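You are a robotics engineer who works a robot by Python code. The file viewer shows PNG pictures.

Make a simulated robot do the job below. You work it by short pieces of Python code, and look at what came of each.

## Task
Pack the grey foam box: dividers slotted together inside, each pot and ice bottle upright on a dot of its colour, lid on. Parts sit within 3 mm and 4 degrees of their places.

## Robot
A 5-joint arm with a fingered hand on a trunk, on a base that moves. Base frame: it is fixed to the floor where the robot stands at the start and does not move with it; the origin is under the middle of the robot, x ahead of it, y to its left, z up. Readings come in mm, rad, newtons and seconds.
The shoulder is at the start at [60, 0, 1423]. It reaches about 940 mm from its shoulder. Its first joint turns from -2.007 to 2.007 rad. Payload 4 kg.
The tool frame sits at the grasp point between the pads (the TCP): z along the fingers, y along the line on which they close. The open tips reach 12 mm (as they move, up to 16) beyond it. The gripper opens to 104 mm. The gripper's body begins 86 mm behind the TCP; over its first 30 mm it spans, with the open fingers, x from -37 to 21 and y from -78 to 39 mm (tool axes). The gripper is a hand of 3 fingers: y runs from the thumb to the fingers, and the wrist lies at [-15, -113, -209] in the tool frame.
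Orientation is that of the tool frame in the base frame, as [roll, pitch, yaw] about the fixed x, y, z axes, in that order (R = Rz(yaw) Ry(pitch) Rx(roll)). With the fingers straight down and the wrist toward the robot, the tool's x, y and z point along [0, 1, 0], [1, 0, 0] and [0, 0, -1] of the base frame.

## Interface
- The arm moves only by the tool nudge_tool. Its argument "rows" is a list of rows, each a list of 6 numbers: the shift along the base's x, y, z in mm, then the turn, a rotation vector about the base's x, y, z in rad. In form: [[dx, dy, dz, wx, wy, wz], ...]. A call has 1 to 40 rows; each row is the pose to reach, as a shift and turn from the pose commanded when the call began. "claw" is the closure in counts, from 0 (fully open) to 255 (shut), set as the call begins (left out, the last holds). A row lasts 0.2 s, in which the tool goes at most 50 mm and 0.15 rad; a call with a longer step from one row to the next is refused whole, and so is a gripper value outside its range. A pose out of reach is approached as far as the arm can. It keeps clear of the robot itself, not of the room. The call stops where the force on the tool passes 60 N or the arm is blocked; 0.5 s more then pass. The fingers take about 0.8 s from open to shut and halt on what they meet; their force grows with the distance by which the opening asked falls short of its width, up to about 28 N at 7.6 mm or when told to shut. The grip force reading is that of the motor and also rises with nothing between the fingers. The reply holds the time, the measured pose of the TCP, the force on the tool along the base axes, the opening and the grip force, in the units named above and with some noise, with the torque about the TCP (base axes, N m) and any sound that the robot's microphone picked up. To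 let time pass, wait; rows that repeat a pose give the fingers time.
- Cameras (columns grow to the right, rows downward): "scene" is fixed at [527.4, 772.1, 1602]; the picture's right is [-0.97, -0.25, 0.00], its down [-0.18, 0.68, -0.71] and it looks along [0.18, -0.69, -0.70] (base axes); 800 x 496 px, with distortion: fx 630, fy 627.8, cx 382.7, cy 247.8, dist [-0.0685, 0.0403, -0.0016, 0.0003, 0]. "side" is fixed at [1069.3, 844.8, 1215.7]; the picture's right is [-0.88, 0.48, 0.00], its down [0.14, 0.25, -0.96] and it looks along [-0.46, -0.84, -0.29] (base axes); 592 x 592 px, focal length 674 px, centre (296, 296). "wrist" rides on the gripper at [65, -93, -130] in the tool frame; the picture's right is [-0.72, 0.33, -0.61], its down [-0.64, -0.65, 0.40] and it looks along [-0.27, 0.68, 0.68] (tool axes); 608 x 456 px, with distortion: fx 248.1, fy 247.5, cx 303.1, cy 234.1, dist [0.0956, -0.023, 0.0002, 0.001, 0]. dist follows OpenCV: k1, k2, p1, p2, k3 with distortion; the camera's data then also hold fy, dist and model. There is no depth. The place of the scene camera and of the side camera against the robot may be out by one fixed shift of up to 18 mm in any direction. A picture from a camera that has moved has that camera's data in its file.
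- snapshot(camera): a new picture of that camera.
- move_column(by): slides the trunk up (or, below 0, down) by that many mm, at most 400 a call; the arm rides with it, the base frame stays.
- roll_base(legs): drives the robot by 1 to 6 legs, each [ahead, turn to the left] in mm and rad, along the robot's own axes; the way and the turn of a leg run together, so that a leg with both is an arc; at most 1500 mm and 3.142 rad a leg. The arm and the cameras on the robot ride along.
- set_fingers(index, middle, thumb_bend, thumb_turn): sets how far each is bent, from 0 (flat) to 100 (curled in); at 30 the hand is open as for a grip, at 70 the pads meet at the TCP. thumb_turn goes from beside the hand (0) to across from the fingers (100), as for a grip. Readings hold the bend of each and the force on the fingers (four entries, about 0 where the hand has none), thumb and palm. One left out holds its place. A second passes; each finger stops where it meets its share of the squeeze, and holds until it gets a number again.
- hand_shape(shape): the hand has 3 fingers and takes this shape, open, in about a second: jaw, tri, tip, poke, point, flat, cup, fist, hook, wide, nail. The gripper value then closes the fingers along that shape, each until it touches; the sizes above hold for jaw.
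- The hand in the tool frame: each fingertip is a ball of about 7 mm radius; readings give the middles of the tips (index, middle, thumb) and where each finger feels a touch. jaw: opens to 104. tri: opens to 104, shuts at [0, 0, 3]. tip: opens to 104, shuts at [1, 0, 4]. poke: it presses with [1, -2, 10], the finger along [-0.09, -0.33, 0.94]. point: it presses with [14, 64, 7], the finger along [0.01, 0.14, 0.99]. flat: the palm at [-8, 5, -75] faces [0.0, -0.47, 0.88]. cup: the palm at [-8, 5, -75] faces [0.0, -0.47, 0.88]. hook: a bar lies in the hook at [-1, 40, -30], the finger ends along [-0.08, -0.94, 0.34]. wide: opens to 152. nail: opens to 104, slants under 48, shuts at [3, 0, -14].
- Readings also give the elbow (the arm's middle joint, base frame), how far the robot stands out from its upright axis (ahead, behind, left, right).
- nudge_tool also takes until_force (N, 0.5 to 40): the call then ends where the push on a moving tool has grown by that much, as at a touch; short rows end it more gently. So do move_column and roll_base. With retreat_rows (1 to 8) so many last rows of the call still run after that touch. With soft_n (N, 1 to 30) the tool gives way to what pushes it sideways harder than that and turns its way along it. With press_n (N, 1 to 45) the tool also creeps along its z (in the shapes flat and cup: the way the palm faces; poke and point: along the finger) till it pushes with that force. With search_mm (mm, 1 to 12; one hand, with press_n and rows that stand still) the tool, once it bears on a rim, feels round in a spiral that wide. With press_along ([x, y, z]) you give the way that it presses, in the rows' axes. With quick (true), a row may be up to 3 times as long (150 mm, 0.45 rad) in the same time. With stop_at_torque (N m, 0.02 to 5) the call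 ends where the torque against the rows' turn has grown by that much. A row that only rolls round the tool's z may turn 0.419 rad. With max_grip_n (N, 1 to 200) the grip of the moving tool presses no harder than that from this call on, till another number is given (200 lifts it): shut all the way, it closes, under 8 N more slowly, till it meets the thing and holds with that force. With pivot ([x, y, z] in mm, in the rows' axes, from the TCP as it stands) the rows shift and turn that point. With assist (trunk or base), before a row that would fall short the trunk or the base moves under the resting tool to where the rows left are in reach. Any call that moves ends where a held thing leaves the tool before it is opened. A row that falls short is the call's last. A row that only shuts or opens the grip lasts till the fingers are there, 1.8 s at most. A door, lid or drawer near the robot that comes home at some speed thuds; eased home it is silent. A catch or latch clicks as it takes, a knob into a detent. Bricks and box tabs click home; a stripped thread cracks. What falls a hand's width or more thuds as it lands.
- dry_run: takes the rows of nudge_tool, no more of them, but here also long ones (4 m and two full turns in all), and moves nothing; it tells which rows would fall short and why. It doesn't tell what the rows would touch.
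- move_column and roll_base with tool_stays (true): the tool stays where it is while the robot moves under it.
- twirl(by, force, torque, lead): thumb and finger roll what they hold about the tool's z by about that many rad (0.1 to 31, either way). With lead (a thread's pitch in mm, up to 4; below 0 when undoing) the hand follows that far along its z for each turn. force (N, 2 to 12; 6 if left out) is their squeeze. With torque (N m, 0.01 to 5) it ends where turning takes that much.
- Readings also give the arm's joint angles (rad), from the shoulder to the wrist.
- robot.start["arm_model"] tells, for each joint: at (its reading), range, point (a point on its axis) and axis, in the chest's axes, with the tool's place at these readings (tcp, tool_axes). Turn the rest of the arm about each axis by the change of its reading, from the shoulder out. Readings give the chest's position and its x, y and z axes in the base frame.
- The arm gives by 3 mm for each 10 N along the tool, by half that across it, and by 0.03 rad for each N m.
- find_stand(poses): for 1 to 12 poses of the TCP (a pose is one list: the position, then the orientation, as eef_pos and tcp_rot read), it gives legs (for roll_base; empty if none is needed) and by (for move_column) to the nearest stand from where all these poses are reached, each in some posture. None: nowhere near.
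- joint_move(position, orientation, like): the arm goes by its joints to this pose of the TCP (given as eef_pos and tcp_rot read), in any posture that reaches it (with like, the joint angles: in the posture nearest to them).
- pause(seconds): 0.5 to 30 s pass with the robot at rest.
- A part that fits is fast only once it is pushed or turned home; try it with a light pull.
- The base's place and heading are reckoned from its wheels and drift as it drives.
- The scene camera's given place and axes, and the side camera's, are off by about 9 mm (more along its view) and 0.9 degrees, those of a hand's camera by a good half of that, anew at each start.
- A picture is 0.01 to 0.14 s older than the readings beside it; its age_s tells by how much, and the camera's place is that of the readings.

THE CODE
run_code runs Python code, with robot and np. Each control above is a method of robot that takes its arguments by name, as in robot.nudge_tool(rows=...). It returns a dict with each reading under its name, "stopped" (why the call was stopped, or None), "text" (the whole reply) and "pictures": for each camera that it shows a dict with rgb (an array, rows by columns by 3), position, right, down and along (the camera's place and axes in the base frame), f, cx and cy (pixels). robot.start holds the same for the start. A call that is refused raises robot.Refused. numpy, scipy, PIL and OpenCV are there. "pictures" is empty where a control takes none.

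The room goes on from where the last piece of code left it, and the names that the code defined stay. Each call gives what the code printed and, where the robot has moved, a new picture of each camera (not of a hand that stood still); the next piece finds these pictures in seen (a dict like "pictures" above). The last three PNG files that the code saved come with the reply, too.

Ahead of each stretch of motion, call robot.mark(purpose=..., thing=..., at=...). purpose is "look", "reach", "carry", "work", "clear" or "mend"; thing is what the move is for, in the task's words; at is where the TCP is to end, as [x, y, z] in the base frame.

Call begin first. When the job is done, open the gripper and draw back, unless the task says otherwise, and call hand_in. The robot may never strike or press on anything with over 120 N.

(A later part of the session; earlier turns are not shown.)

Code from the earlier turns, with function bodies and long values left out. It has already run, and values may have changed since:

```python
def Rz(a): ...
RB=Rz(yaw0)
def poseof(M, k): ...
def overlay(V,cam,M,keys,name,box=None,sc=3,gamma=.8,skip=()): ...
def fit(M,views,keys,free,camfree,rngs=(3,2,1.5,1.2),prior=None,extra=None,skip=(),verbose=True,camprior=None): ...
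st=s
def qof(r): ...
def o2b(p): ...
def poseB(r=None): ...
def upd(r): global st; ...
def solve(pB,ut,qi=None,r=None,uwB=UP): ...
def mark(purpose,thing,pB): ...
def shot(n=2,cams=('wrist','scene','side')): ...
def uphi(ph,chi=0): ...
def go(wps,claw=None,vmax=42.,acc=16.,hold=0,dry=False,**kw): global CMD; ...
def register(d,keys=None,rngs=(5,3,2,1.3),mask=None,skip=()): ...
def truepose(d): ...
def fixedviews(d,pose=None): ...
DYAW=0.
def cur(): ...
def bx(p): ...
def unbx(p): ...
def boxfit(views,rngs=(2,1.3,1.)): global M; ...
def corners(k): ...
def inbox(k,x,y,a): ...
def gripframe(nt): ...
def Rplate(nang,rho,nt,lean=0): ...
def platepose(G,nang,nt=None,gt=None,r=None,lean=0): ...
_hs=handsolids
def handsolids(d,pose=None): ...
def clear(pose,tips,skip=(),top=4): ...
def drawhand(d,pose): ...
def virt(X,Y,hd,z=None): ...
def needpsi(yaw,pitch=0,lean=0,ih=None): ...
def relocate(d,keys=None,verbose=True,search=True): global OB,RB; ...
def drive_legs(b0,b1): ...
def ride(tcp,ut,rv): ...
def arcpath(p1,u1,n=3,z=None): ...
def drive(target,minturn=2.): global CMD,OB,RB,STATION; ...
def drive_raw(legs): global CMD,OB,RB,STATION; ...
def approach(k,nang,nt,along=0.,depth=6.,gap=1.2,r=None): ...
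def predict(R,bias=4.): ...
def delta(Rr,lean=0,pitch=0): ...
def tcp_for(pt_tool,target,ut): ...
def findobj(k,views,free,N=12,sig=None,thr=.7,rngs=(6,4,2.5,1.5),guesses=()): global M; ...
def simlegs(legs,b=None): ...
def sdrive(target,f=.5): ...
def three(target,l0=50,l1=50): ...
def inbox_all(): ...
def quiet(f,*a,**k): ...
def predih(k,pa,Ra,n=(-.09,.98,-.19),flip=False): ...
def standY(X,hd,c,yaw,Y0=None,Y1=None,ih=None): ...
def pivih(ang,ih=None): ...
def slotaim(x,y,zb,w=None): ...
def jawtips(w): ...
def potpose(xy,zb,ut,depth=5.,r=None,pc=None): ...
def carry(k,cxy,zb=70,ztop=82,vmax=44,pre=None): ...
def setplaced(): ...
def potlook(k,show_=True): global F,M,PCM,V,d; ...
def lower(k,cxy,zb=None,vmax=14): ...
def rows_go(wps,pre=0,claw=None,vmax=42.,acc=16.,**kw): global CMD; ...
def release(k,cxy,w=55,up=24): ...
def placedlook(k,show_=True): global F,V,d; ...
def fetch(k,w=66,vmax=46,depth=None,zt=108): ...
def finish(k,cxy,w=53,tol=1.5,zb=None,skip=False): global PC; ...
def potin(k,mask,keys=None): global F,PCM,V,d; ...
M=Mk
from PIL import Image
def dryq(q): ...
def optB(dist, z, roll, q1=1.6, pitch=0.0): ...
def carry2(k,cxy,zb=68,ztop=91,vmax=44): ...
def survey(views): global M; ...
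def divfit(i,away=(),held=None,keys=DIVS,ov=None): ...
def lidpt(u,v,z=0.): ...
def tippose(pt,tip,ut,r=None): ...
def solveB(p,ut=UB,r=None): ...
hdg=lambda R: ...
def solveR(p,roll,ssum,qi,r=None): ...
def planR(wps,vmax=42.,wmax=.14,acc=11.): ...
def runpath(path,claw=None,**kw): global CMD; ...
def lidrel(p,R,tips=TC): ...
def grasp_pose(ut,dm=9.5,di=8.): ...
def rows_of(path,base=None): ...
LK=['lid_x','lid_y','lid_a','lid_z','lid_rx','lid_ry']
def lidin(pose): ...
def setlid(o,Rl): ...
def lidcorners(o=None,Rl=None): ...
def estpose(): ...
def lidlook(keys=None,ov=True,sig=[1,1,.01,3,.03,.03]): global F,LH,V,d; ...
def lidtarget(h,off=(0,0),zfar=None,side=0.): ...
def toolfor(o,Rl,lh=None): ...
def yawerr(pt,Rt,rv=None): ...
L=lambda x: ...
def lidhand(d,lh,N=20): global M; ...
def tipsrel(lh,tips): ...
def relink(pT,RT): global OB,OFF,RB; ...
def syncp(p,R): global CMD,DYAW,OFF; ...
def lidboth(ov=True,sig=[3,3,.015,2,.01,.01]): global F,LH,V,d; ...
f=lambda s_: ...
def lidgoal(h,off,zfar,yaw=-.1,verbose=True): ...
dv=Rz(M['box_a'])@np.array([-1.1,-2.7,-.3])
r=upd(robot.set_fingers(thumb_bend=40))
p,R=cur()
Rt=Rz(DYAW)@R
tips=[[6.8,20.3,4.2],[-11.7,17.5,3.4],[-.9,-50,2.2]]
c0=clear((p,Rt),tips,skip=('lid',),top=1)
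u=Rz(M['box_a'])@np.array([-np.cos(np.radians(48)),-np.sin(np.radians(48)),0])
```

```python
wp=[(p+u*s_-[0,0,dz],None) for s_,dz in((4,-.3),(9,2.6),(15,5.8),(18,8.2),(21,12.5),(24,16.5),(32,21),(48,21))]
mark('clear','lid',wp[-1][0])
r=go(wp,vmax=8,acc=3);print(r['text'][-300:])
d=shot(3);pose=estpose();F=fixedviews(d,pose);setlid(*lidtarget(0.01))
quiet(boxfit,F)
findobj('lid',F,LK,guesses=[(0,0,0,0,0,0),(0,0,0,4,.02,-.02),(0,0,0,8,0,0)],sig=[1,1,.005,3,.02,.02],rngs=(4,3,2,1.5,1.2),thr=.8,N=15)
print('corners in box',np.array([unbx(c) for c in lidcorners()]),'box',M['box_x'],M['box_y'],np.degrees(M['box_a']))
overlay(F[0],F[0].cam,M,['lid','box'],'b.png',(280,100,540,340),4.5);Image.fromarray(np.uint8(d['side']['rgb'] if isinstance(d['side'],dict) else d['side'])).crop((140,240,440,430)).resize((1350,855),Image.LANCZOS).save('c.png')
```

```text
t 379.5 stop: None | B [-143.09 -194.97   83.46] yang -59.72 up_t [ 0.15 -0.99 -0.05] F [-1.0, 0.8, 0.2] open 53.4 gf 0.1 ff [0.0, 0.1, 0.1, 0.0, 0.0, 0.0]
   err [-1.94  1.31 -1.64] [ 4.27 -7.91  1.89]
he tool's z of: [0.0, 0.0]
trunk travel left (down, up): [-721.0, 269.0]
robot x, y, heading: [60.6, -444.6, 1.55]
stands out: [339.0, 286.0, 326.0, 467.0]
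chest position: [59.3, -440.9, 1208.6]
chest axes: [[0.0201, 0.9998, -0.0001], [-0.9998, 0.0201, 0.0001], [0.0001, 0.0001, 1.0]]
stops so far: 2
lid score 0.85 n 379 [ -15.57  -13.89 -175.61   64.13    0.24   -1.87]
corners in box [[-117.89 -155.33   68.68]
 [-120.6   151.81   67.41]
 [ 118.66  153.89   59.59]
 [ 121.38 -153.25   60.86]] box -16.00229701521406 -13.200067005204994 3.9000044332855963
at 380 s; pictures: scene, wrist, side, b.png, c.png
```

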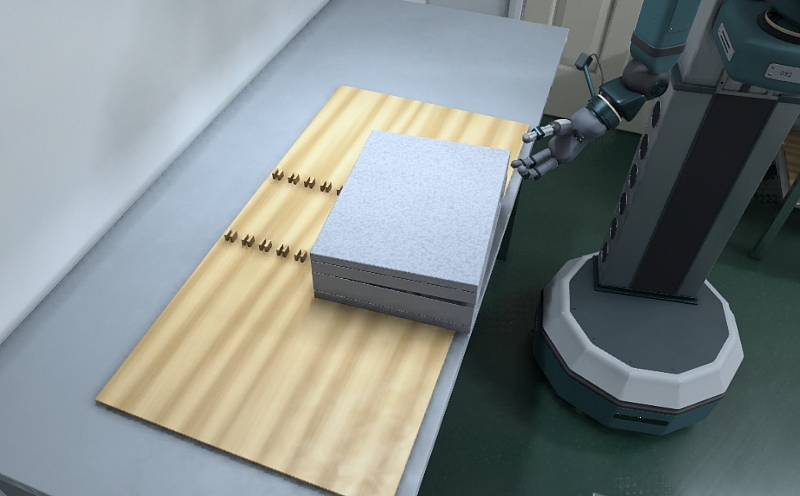

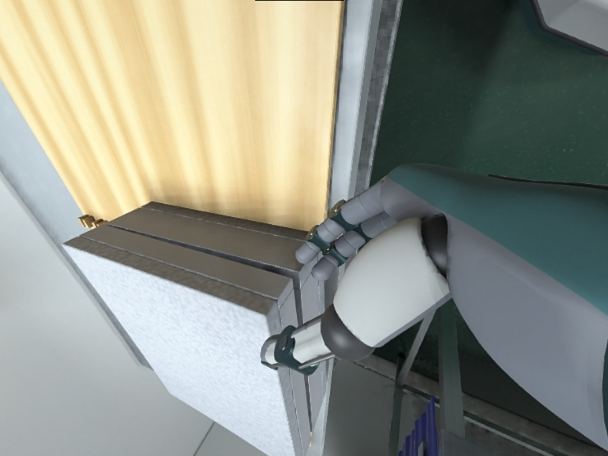

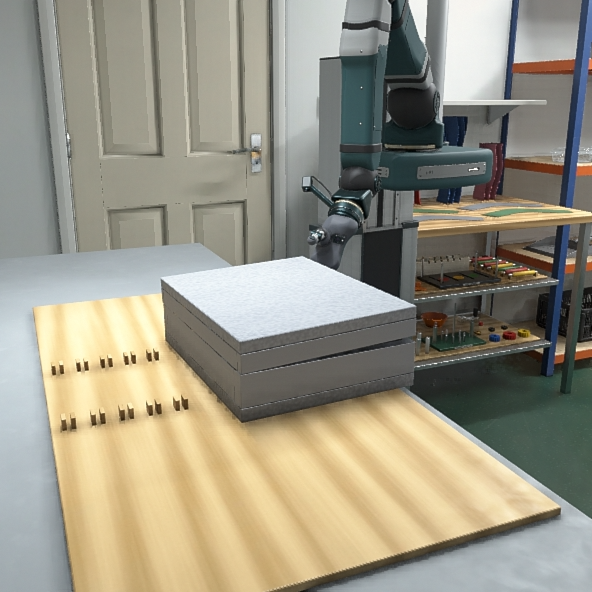

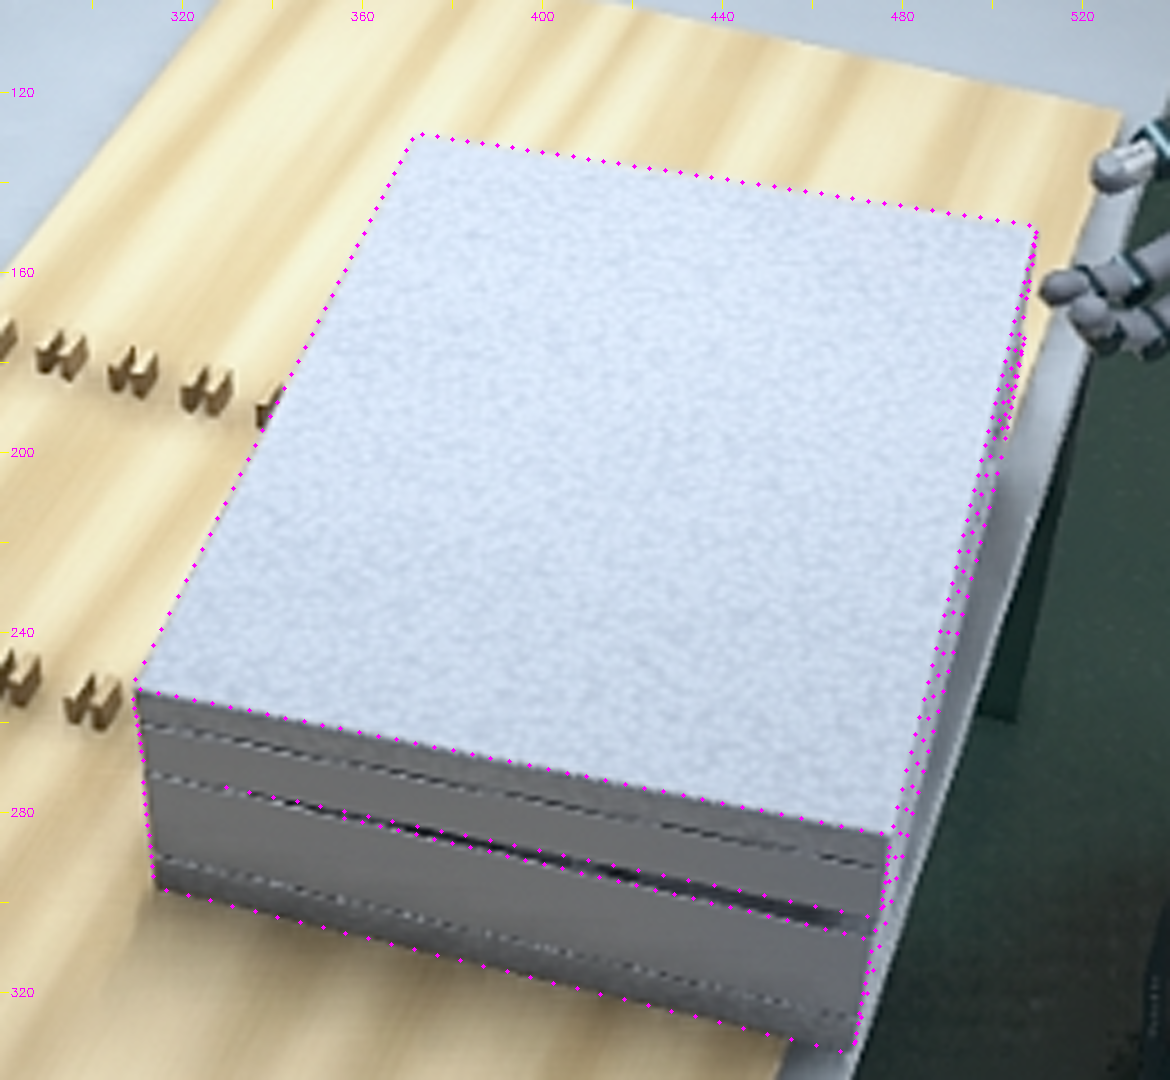

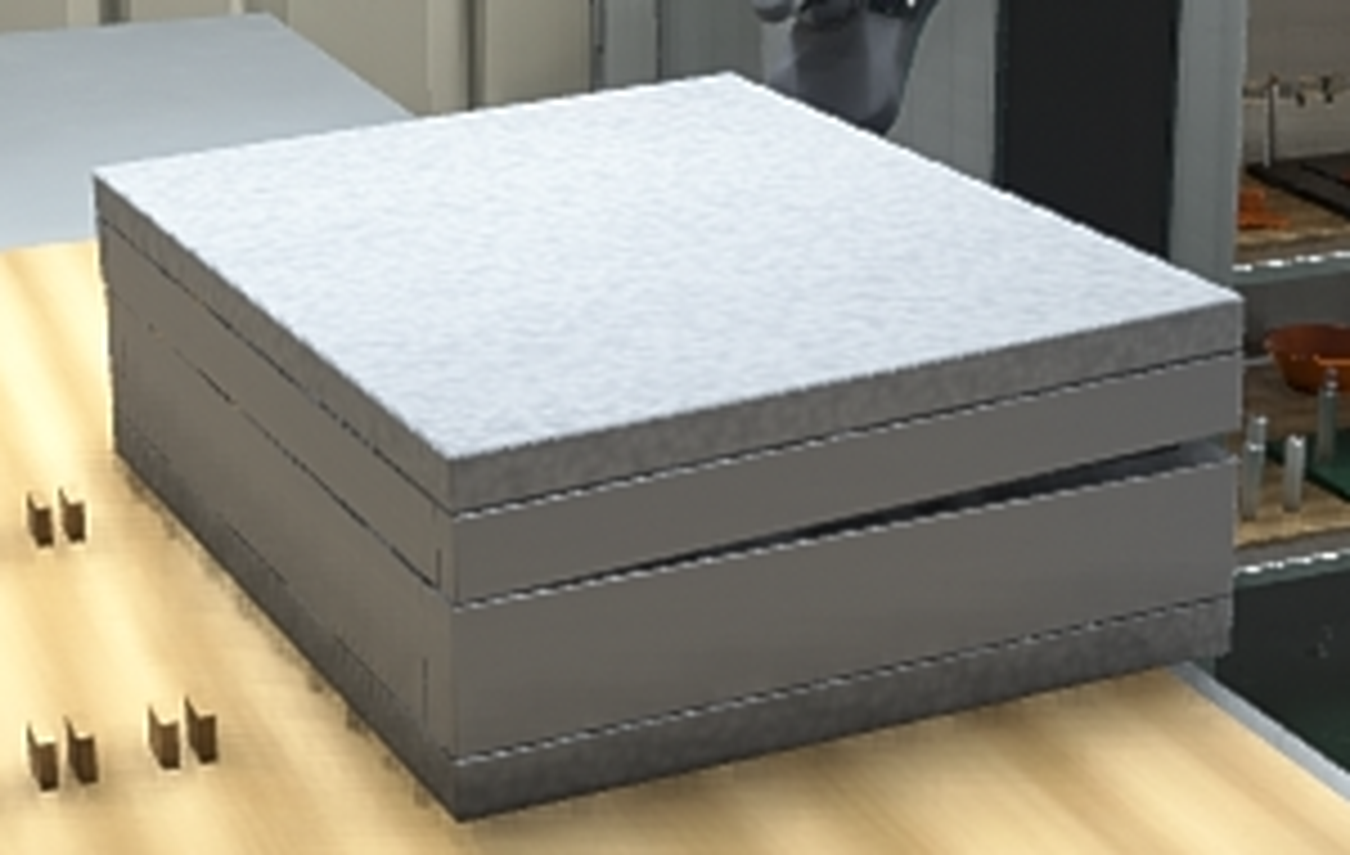

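```python
M['box_x'],M['box_y'],M['box_a']=-16.1,-13.18,np.radians(4.01)
V=register(d,['lid','box','board'],rngs=(4,2.5,1.5,1.2))
m,cc=fit(M,[V]+F,['lid','box','board'],LK,[0],rngs=(2,1.5,1.2,1.));M=m;d['pnp']=cc[0];V.cam=cc[0]
print('corners in box',np.array([unbx(c) for c in lidcorners()]))
m,cc=fit(M,[V]+F,['lid','box','board'],LK+['box_x','box_y','box_a'],[0],rngs=(1.5,1.2,1.));print(m['box_x'],m['box_y'],np.degrees(m['box_a']),np.degrees(m['lid_a']))
overlay(V,V.cam,M,['box','lid','board'],'a.png',(40,170,360,456),4)
syncp(*truepose(d));p,R=cur();q=qof(st);print(q,st['fingertips'])
TH=np.array([-.9,-50,2.2]);tips=[[6.8,20.3,4.2],[-11.7,17.5,3.4],list(TH)]
def thumbpose(pt,roll,ssum):
    tcp=pt.copy();q=qof(st)
    for i in range(4):
        a,b,q,e=solveR(tcp,roll,ssum,q);Rb=Rz(DYAW)@RB.T@b;tcp=pt-Rb@TH
    return tcp,Rb,q,e
top=lambda x,y:poseof(M,'lid')[0][2]+M['lid_h']-(poseof(M,'lid')[1][:2,2]@(bx((x,y,0))-poseof(M,'lid')[0])[:2])
for dp in(.5,.6,.7):
  for xy in((-101,-135),(-103,-138)):
    t,Rb,qq,e=thumbpose(bx((*xy,top(*xy)+7.5)),2.95,q[1:4].sum()+dp);C,Rr=handsolids({'st':{'fingertips':tips}},(t,Rb));o,Rl=poseof(M,'lid')
    tt=[tips[0],tips[1],[0,-120,0]];print(dp,xy,t,qq,'pitch %.0f'%np.degrees(np.arcsin(-Rb[2,2])),clear((t,Rb),tt,top=2),[unbx(t+Rb@np.array(x)).round(0) for x in tips[:2]])
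```

```text
n 331 med|r| 0.256
pnp-odo [2.68 0.07 2.44] [-6.37  4.46  0.39] sd [0.13 0.13 0.16 0.33 0.45 0.37]
n 1224 med|r| 0.221
corners in box [[-117.96 -155.42   68.04]
 [-120.28  151.73   66.8 ]
 [ 119.01  153.51   59.71]
 [ 121.33 -153.64   60.95]]
n 1222 med|r| 0.211
-15.953077897514088 -13.530205421614014 3.8703935018925573 -175.54818888523585
true [-140.9  -195.66   84.06] dyaw -0.13 [ 1.04  0.8   2.34 -0.88  2.94] e 0.0
[ 1.03  0.8   2.33 -0.89  2.95] [[7.7, 21.2, 4.4], [-11.1, 18.4, 2.8], [-0.8, -47.6, 3.0]]
0.5 (-101, -135) [-121.98 -178.8    72.3 ] [1.04 0.68 2.06 0.01 2.95] pitch 31 [('box', (2.0, 16)), ('lid', (10.0, 16))] [array([-116., -168.,   53.]), array([-129., -155.,   55.])]
0.5 (-103, -138) [-123.81 -181.9    72.37] [1.04 0.68 2.07 0.   2.95] pitch 31 [('box', (4.8, 16)), ('lid', (11.5, 16))] [array([-118., -171.,   53.]), array([-131., -158.,   55.])]
0.6 (-101, -135) [-125.03 -181.4    75.16] [1.04 0.67 2.   0.17 2.95] pitch 37 [('box', (7.3, 16)), ('lid', (11.3, 16))] [array([-121., -172.,   57.]), array([-134., -158.,   58.])]
0.6 (-103, -138) [-126.88 -184.49   75.23] [1.04 0.67 2.02 0.17 2.95] pitch 37 [('box', (10.3, 16)), ('lid', (13.7, 16))] [array([-123., -175.,   57.]), array([-136., -161.,   59.])]
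0.7 (-101, -135) [-127.86 -183.8    78.4 ] [1.04 0.67 1.94 0.34 2.95] pitch 42 [('box', (12.8, 16)), ('lid', (14.2, 16))] [array([-125., -175.,   61.]), array([-138., -162.,   63.])]
0.7 (-103, -138) [-129.71 -186.89   78.47] [1.04 0.67 1.96 0.33 2.95] pitch 42 [('box', (15.9, 16)), ('lid', (17.1, 16))] [array([-127., -178.,   61.]), array([-140., -165.,   63.])]
at 380 s; pictures: a.png
```

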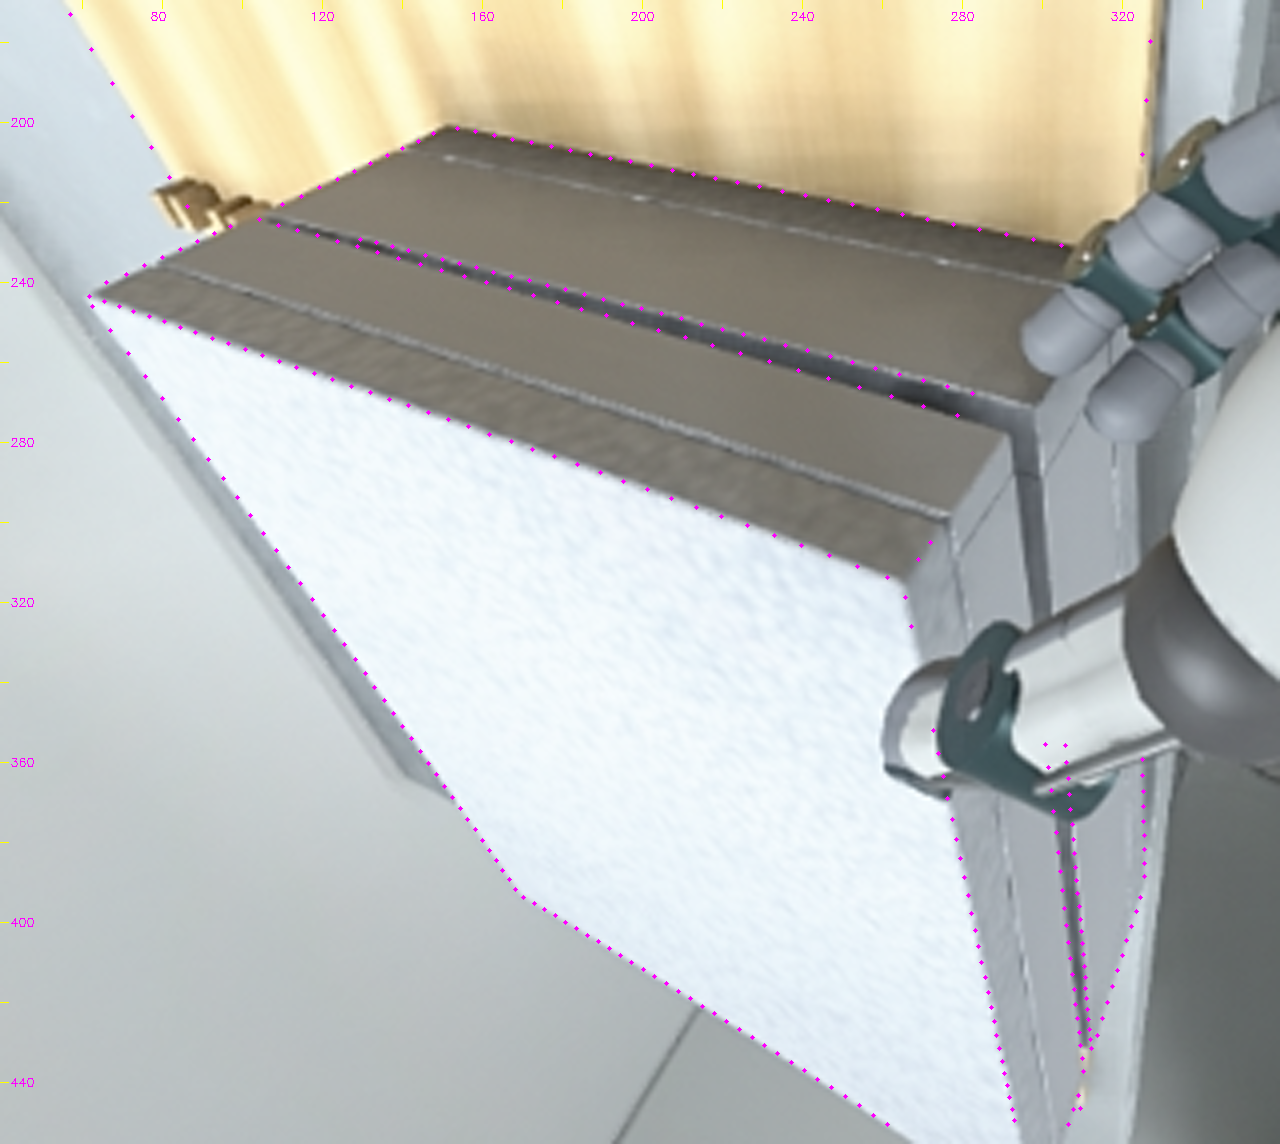

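```python
TH=np.array([-.6,-49,2.6]);xy=(-102,-137);s1=q[1:4].sum()+.6
t,Rb,qq,e=thumbpose(bx((*xy,top(*xy)+7.5+3.5)),2.95,s1);print(t,top(*xy))
path=planR([((p+t)/2+[-2,-2,5],2.95,s1-.3),(t+[0,0,3],2.95,s1-.03),(t,2.95,s1)],vmax=20,wmax=.11,acc=6)
for a,b,q_ in path: print(o2b(a),clear((o2b(a),Rz(DYAW)@RB.T@b),tips,top=2))
assert min(clear((o2b(a),Rz(DYAW)@RB.T@b),tips,top=1)[0][1][0] for a,b,q_ in path)>1
mark('mend','lid',t-[0,0,12])
r=runpath(path)
d=shot();V=register(d,['lid','box','board'],rngs=(4,2.5,1.5,1.2));pp,RR=truepose(d);print([unbx(pp+RR@np.array(x)) for x in st['fingertips']],top(*xy))
```

```text
[-126.02 -183.     79.72] 106.34067358800296
[-140.7  -195.53   84.43] [('lid', (18.0, 0)), ('box', (18.2, 16))]
[-140.08 -195.07   85.28] [('lid', (18.1, 0)), ('box', (18.5, 16))]
[-138.78 -194.06   86.23] [('lid', (18.0, 0)), ('box', (18.6, 16))]
[-136.64 -192.3    86.82] [('lid', (17.3, 0)), ('box', (18.1, 16))]
[-133.63 -189.77   86.73] [('lid', (15.5, 16)), ('box', (16.4, 16))]
[-129.07 -185.73   85.58] [('lid', (11.5, 16)), ('box', (12.5, 16))]
[-126.41 -183.36   83.84] [('lid', (9.6, 16)), ('box', (10.1, 16))]
[-126.02 -183.     81.83] [('lid', (6.3, 32)), ('box', (9.7, 16))]
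[-126.02 -183.     79.72] [('lid', (3.7, 32)), ('box', (9.4, 16))]
t 381.8 stop: None | B [-127.5  -182.38   78.07] yang -125.49 up_t [ 0.05 -0.8  -0.59] F [-0.6, 0.0, 0.2] open 53.7 gf 0.5 ff [0.0, 0.0, 0.0, 0.0, 0.3, 0.0]
   err [-1.48  0.63 -1.65] [ 6.22 -1.17 -8.29] [1.03 0.66 2.01 0.17 2.96]
n 83 med|r| 0.26
pnp-odo [ -2.36  28.02 -27.6 ] [-85.62 -10.43  -3.37] sd [0.46 1.35 1.6  4.68 2.58 1.33]
[array([-122.31, -160.6 ,   26.66]), array([-135.75, -147.1 ,   27.67]), array([-103.35, -119.18,   79.35])] 106.34067358800296
at 382 s; pictures: scene, wrist, side
```

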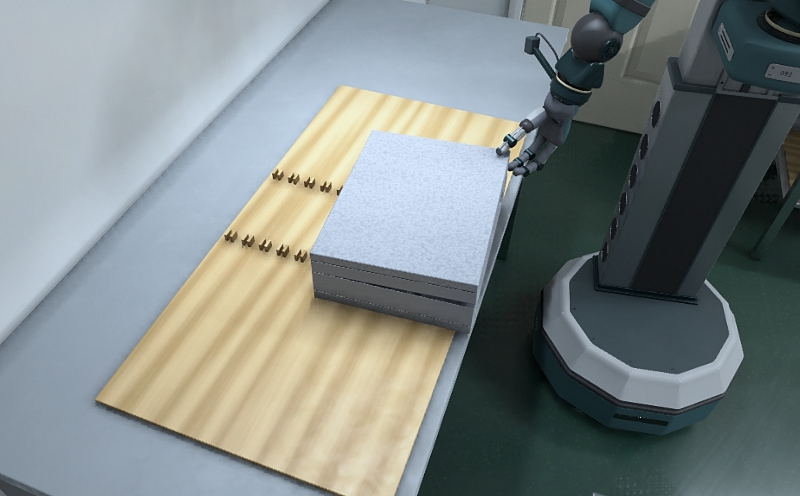

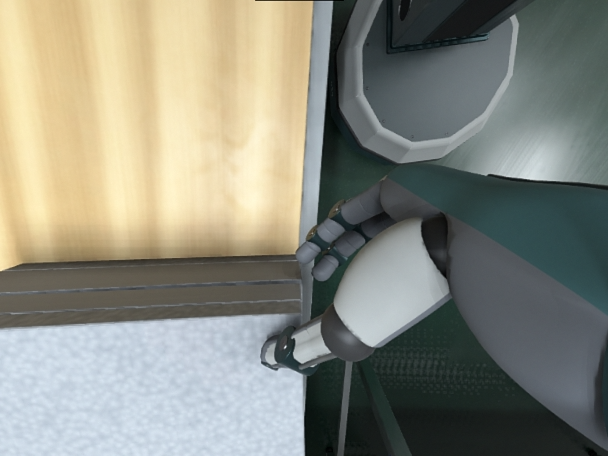

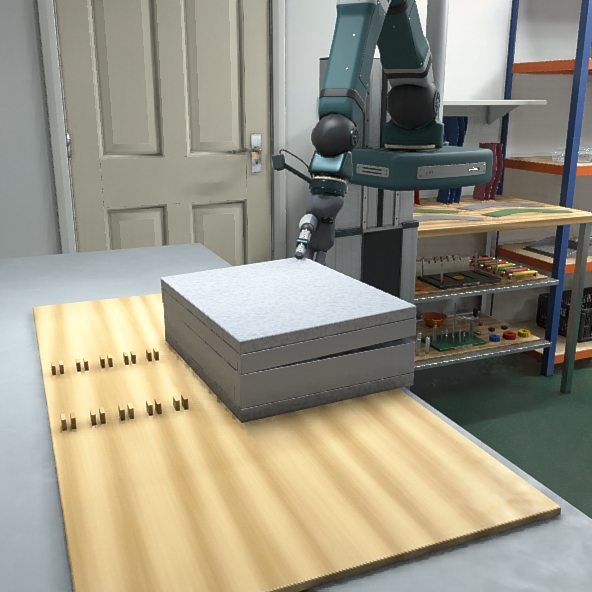

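```python
d.pop('pnp');p,R=cur();dv=Rz(M['box_a'])@np.array([-4.2,1.8,0])
path,rows=go([(p+dv,None)],vmax=1.0,acc=2,dry=True);rows=[[0.]*6]*2+rows+[rows[-1]];print(len(rows))
r=upd(robot.nudge_tool(rows=rows,press_n=3,press_along=[0,0,-1]));CMD=None;print(r['text'])
def lidseat(guess=((0,0,0,0,0,0),)):
    global d,F
    d=shot(3);pose=estpose();F=fixedviews(d,pose);g=[tuple(x) for x in guess]
    prev=[M[k] for k in LK];setlid(*lidtarget(0.01));M['lid_a']=(M['lid_a']-prev[2]+np.pi)%(2*np.pi)-np.pi+prev[2]
    findobj('lid',F,LK,guesses=[(0,0,0,0,0,0),tuple(a-M[k] for a,k in zip(prev,LK))],sig=[1,1,.005,3,.02,.02],rngs=(4,3,2,1.5,1.2),thr=.8,N=10)
    print('corners in box',np.array([unbx(c) for c in lidcorners()]))
    Image.fromarray(np.uint8(d['side']['rgb'] if isinstance(d['side'],dict) else d['side'])).crop((140,240,440,430)).resize((1350,855),Image.LANCZOS).save('c.png')
    overlay(F[0],F[0].cam,M,['lid','box'],'b.png',(280,100,540,340),4.5)
lidseat()
```

```text
9
t 383.8 stop: None | B [-131.07 -180.73   71.57] yang -125.13 up_t [ 0.05 -0.81 -0.59] F [0.4, -0.5, -0.2] open 55.6 gf 0.1 ff [0.1, 0.0, 0.1, 0.0, 0.1, 0.0]
time: 383.8
eef_pos: [525.0, -122.0, 931.2]
tcp_rot: [-2.205, -0.051, -0.875]
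force: [0.4, -0.5, -0.2]
torque: [0.02, -0.02, -0.02]
opening: 55.6
gripper_force: 0.1
shape: fingers
bend: [59.0, 62.0, 39.0, 100.0]
finger forces: [0.1, 0.0, 0.1, 0.0, 0.1, 0.0]
fingertips: [[7.7, 21.2, 4.4], [-11.1, 18.4, 2.8], [-5.2, -48.9, 2.4]]
joint angles: [1.028, 0.674, 0.0, 2.021, 0.0, 0.154, 2.96]
elbow: [266.2, -260.7, 1450.8]
joints allow a turn about the tool's z of: [0.0, 0.0]
trunk travel left (down, up): [-721.0, 269.0]
robot x, y, heading: [60.6, -444.6, 1.55]
stands out: [367.0, 286.0, 326.0, 493.0]
chest position: [59.3, -440.9, 1208.6]
chest axes: [[0.0201, 0.9998, 0.0], [-0.9998, 0.0201, 0.0001], [0.0001, 0.0, 1.0]]
stops so far: 2
lid score 0.93 n 284 [ -15.49  -13.26 -175.78   59.92    0.05   -0.12]
corners in box [[-118.5  -154.16   60.31]
 [-119.69  152.99   60.03]
 [ 119.71  153.92   59.54]
 [ 120.9  -153.23   59.82]]
at 384 s; pictures: scene, wrist, side, c.png, b.png
```

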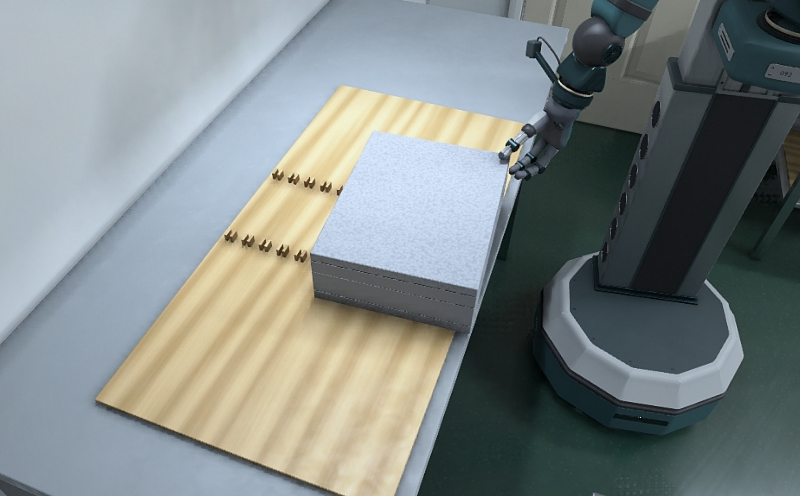

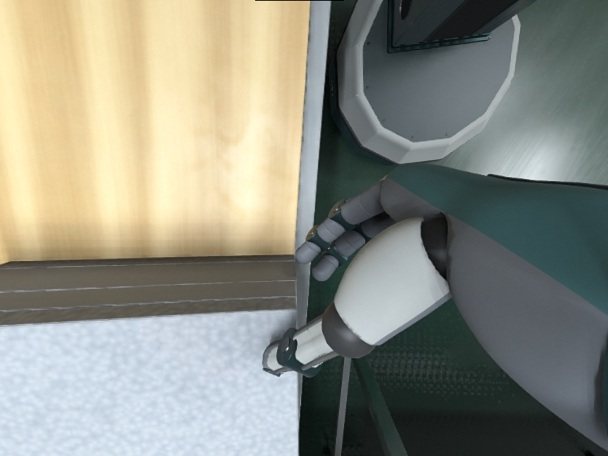

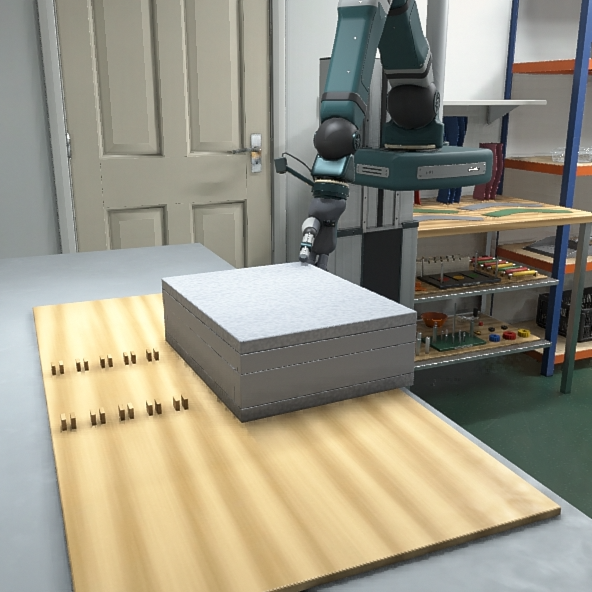

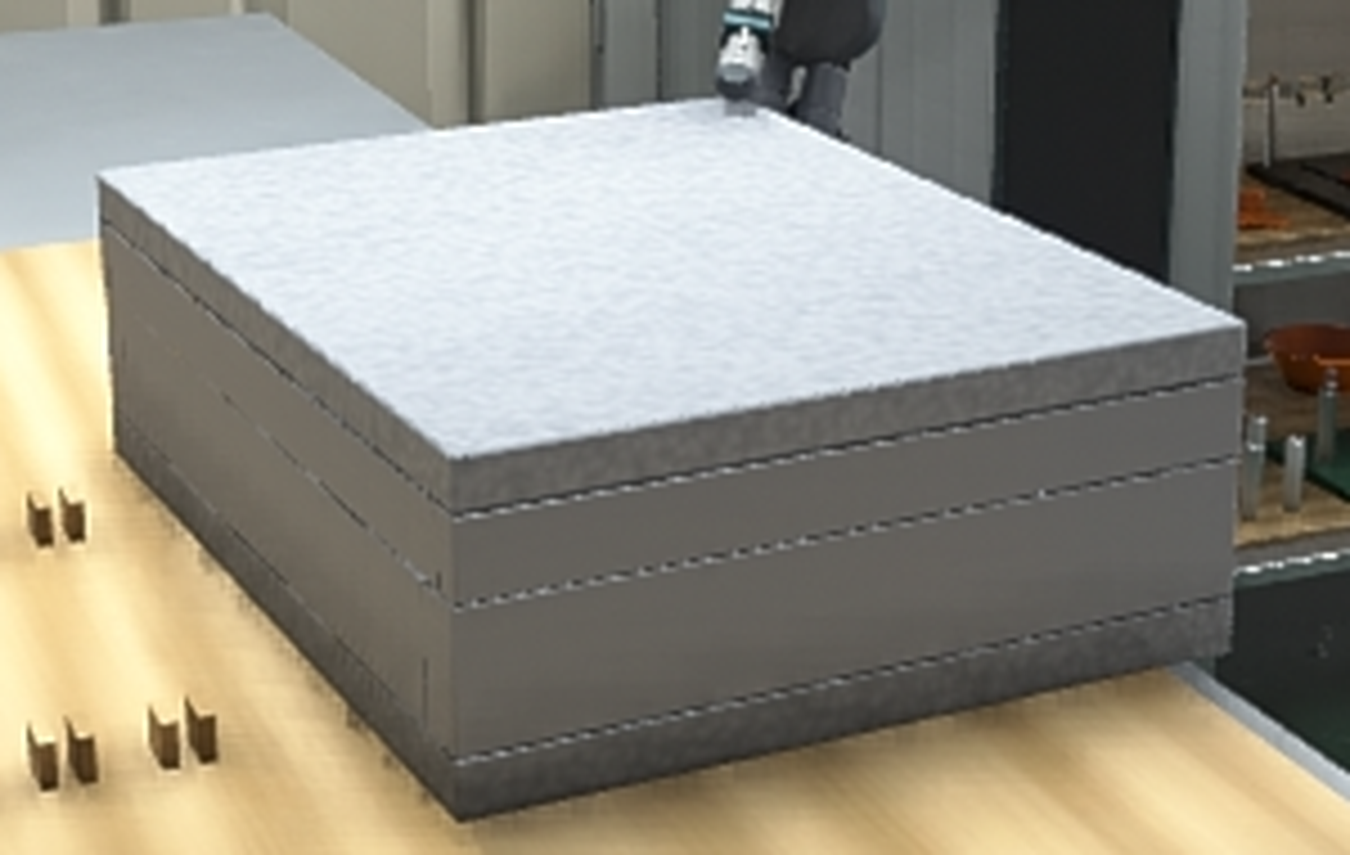

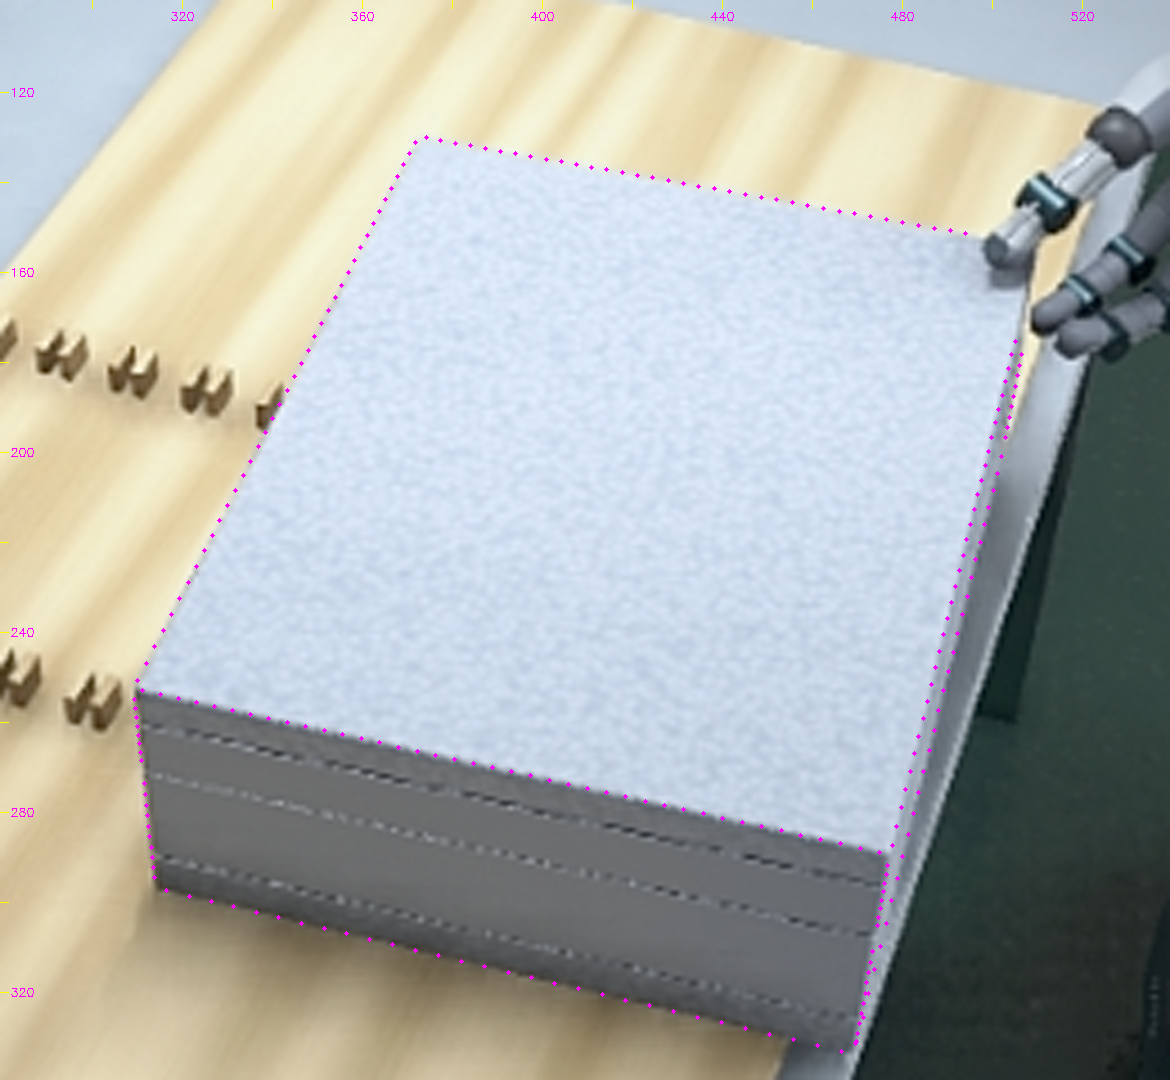

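```python
syncp(*estpose());p,R=cur();q=qof(st);s0=q[1:4].sum();CT=[[6,7,4],[-11,7,4],[0,-8,3]]
for ds in(0,.1,.2,.3):
    a,b,qq,e=solveR(bx((-6,-6,125)),2.95,s0+ds,q);Rb=RB.T@b;C,Rr=_hs({'st':{'fingertips':CT}},(o2b(a),Rb));lo=C[:,2]-Rr;i=np.argsort(lo)[:3]
    print(ds,qq,'e %.1f pitch %.0f'%(e,np.degrees(np.arcsin(-Rb[2,2]))),i,(lo[i]-125).round(1),unbx(C[i[0]]),'tips',(lo[[0,16,32]]-125).round(1))
```

```text
true [-128.88 -181.42   72.17] dyaw -0.34 [1.03 0.68 2.02 0.16 2.95] e 0.0
0 [0.96 0.98 1.19 0.68 2.95] e 0.0 pitch 36 [25 24 23] [-26.3 -25.3 -25.3] [-42.69 -37.75 108.15] tips [-15.  -15.9  -3.7]
0.1 [0.96 1.04 1.04 0.87 2.95] e 0.0 pitch 42 [20 21 19] [-23.2 -22.5 -22. ] [-27.09 -13.83 110.28] tips [-14.9 -15.6  -4.4]
0.2 [0.96 1.12 0.86 1.07 2.95] e 0.0 pitch 48 [20 19 21] [-21.  -19.8 -19.6] [-28.12 -14.73 112.46] tips [-14.9 -15.2  -5.1]
0.3 [0.96 1.25 0.6  1.3  2.95] e 0.0 pitch 53 [20 19 21] [-18.7 -17.5 -16.6] [-28.98 -15.47 114.76] tips [-14.7 -14.7  -5.9]
at 384 s; pictures: none, as the robot has not moved
```

```python
tc=bx((0,0,124));a,b,qv,e=solve(tc,uphi(0,0));print(qv,e);sv=qv[1:4].sum()
tipsn=[[6.8,20.3,4.2],[-11.7,17.5,3.4],[-3,-49,2.4]]
ub=Rz(M['box_a'])@np.array([-.7,-.7,0])
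wp=[(p+ub*4+[0,0,34],2.88,s0-.01),(p+ub*2+[0,0,72],2.55,s0-.06),(p+(tc-p)*[.5,.5,0]+[0,0,84],1.3,(s0+sv)/2),(tc+ub*10+[0,0,14],.2,sv+.01),(tc,qv[4],sv)]
path=planR(wp,vmax=36,wmax=.132,acc=9);print(len(path),planR.err)
cl=[clear((o2b(a),Rz(DYAW)@RB.T@b),tipsn,top=1)[0] for a,b,q_ in path];print([c[1][0] for c in cl])
rows=np.array(rows_of(path,CMD));print(np.linalg.norm(np.diff(rows[:,3:],axis=0),axis=1).max());tx=robot.dry_run(rows=rows.tolist())['text'];print(tx[:60])
assert min(c[1][0] for c in cl)>2 and tx.startswith('every')
mark('reach','lid',bx((0,0,110)))
r=runpath(path)
```

```text
[0.99 0.99 1.19 0.32 0.  ] 3.7596740716286916e-13
27 1.9981816061008e-11
[8.8, 13.9, 14.4, 18.9, 26.0, 27.0, 26.0, 25.1, 24.3, 25.0, 27.2, 29.3, 31.3, 33.3, 34.7, 35.2, 35.3, 35.1, 34.5, 33.6, 32.3, 30.6, 28.4, 25.5, 20.2, 15.7, 13.8]
0.1322649298603651
every row is in reach
fingertips at the last pose, as now be
t 389.5 stop: None | B [-17.24 -13.61 123.98] yang 42.89 up_t [ 0. -0. -1.] F [0.5, 0.7, -0.4] open 55.6 gf 0.0 ff [0.0, 0.0, 0.0, 0.0, 0.1, 0.1]
   err [-1.14 -0.43 -0.02] [ 1.14  4.99 -4.03] [0.99 0.99 1.19 0.33 0.01]
at 390 s; pictures: scene, wrist, side
```

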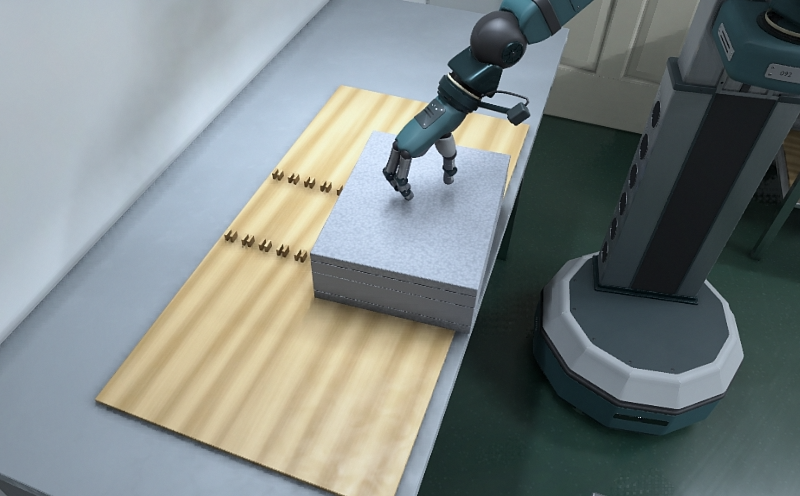

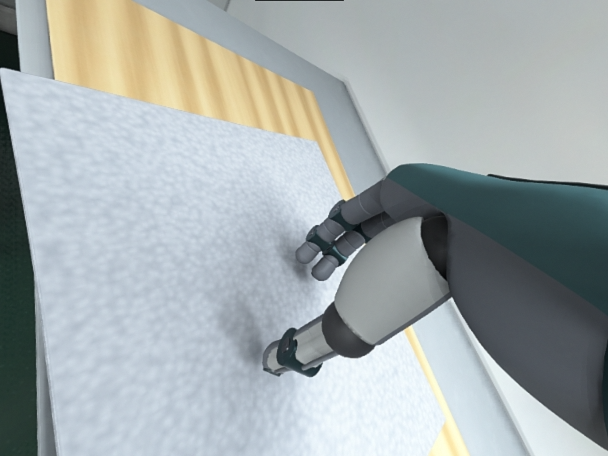

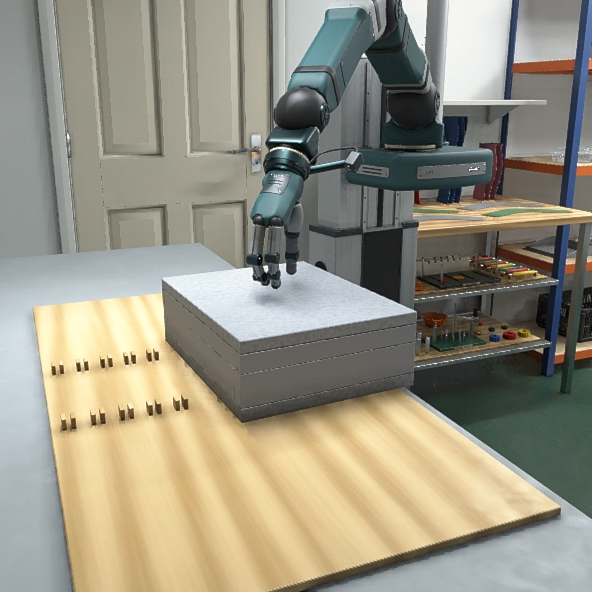

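```python
p,R=cur();mark('work','lid',bx((0,0,108)))
r=go([(p-[0,0,19],None)],vmax=3.5,acc=3,claw=255,until_force=4);print(r['stopped'],r['text'][-200:])
z0=poseB()[0][2]
r=upd(robot.nudge_tool(rows=[[0.]*6]*10,press_n=30,press_along=[0,0,-1]));CMD=None;print(r['text']);print('sank',z0-poseB()[0][2])
lidseat()
```

```text
t 391.4 stop: stopped in row 7: the force on the tool changed by as much as was asked; the commanded pose now lies on the row's line, as far along as the tool got | B [-18.25 -13.6  111.27] yang 42.84 up_t [ 0.01 -0.   -1.  ] F [-0.3, -1.0, 1.7] open 0.0 gf 0.0 ff [0.0, 0.0, 0.1, 0.0, 2.4, 0.0]
   err [-2.15 -0.42  6.27] [ 1.19  6.4  -5.08]
stopped in row 7: the force on the tool changed by as much as was asked; the commanded pose now lies on the row's line, as far along as the tool got  -0.0002], [-0.0002, -0.0002, 1.0]]
stops so far: 2
stopped in row 7: the force on the tool changed by as much as was asked; the commanded pose now lies on the row's line, as far along as the tool got
t 393.6 stop: None | B [-21.12 -12.43 110.57] yang 42.67 up_t [ 0.01 -0.   -1.  ] F [-10.9, -2.4, 30.0] open 0.0 gf 17.8 ff [0.0, 0.1, 0.0, 0.0, 47.6, 0.1]
time: 393.6
eef_pos: [665.0, 22.3, 970.1]
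tcp_rot: [-3.138, -0.008, 2.124]
force: [-10.9, -2.4, 30.0]
mean force: [-8.7, -3.47, 24.92]
torque: [-0.16, 0.44, 0.03]
opening: 0.0
gripper_force: 17.8
shape: jaw
bend: [71.0, 72.0, 70.0, 100.0]
finger forces: [0.0, 0.1, 0.0, 0.0, 47.6, 0.1]
fingertips: [[1.5, 1.2, 3.6], [-11.0, -1.3, 1.5], [-2.2, -7.1, 3.0]]
touch: [-, -, [2.2, -8.2, 9.6]]
joint angles: [0.984, 1.016, 0.0, 1.18, 0.0, 0.307, 0.016]
elbow: [318.6, -217.9, 1356.6]
joints allow a turn about the tool's z of: [0.0, 0.0]
trunk travel left (down, up): [-721.0, 269.0]
robot x, y, heading: [60.6, -444.5, 1.551]
stands out: [514.0, 286.0, 326.0, 644.0]
chest position: [54.7, -443.7, 1208.6]
chest axes: [[0.0199, 0.9998, 0.0021], [-0.9998, 0.0199, -0.0035], [-0.0036, -0.0021, 1.0]]
stops so far: 2
sank 0.7030914124549383
lid score 0.90 n 277 [ -14.94  -12.9  -175.81   59.76    0.04   -0.09]
corners in box [[-118.01 -153.77   60.08]
 [-119.03  153.38   59.84]
 [ 120.37  154.17   59.44]
 [ 121.39 -152.98   59.68]]
at 394 s; pictures: scene, wrist, side, c.png, b.png
```

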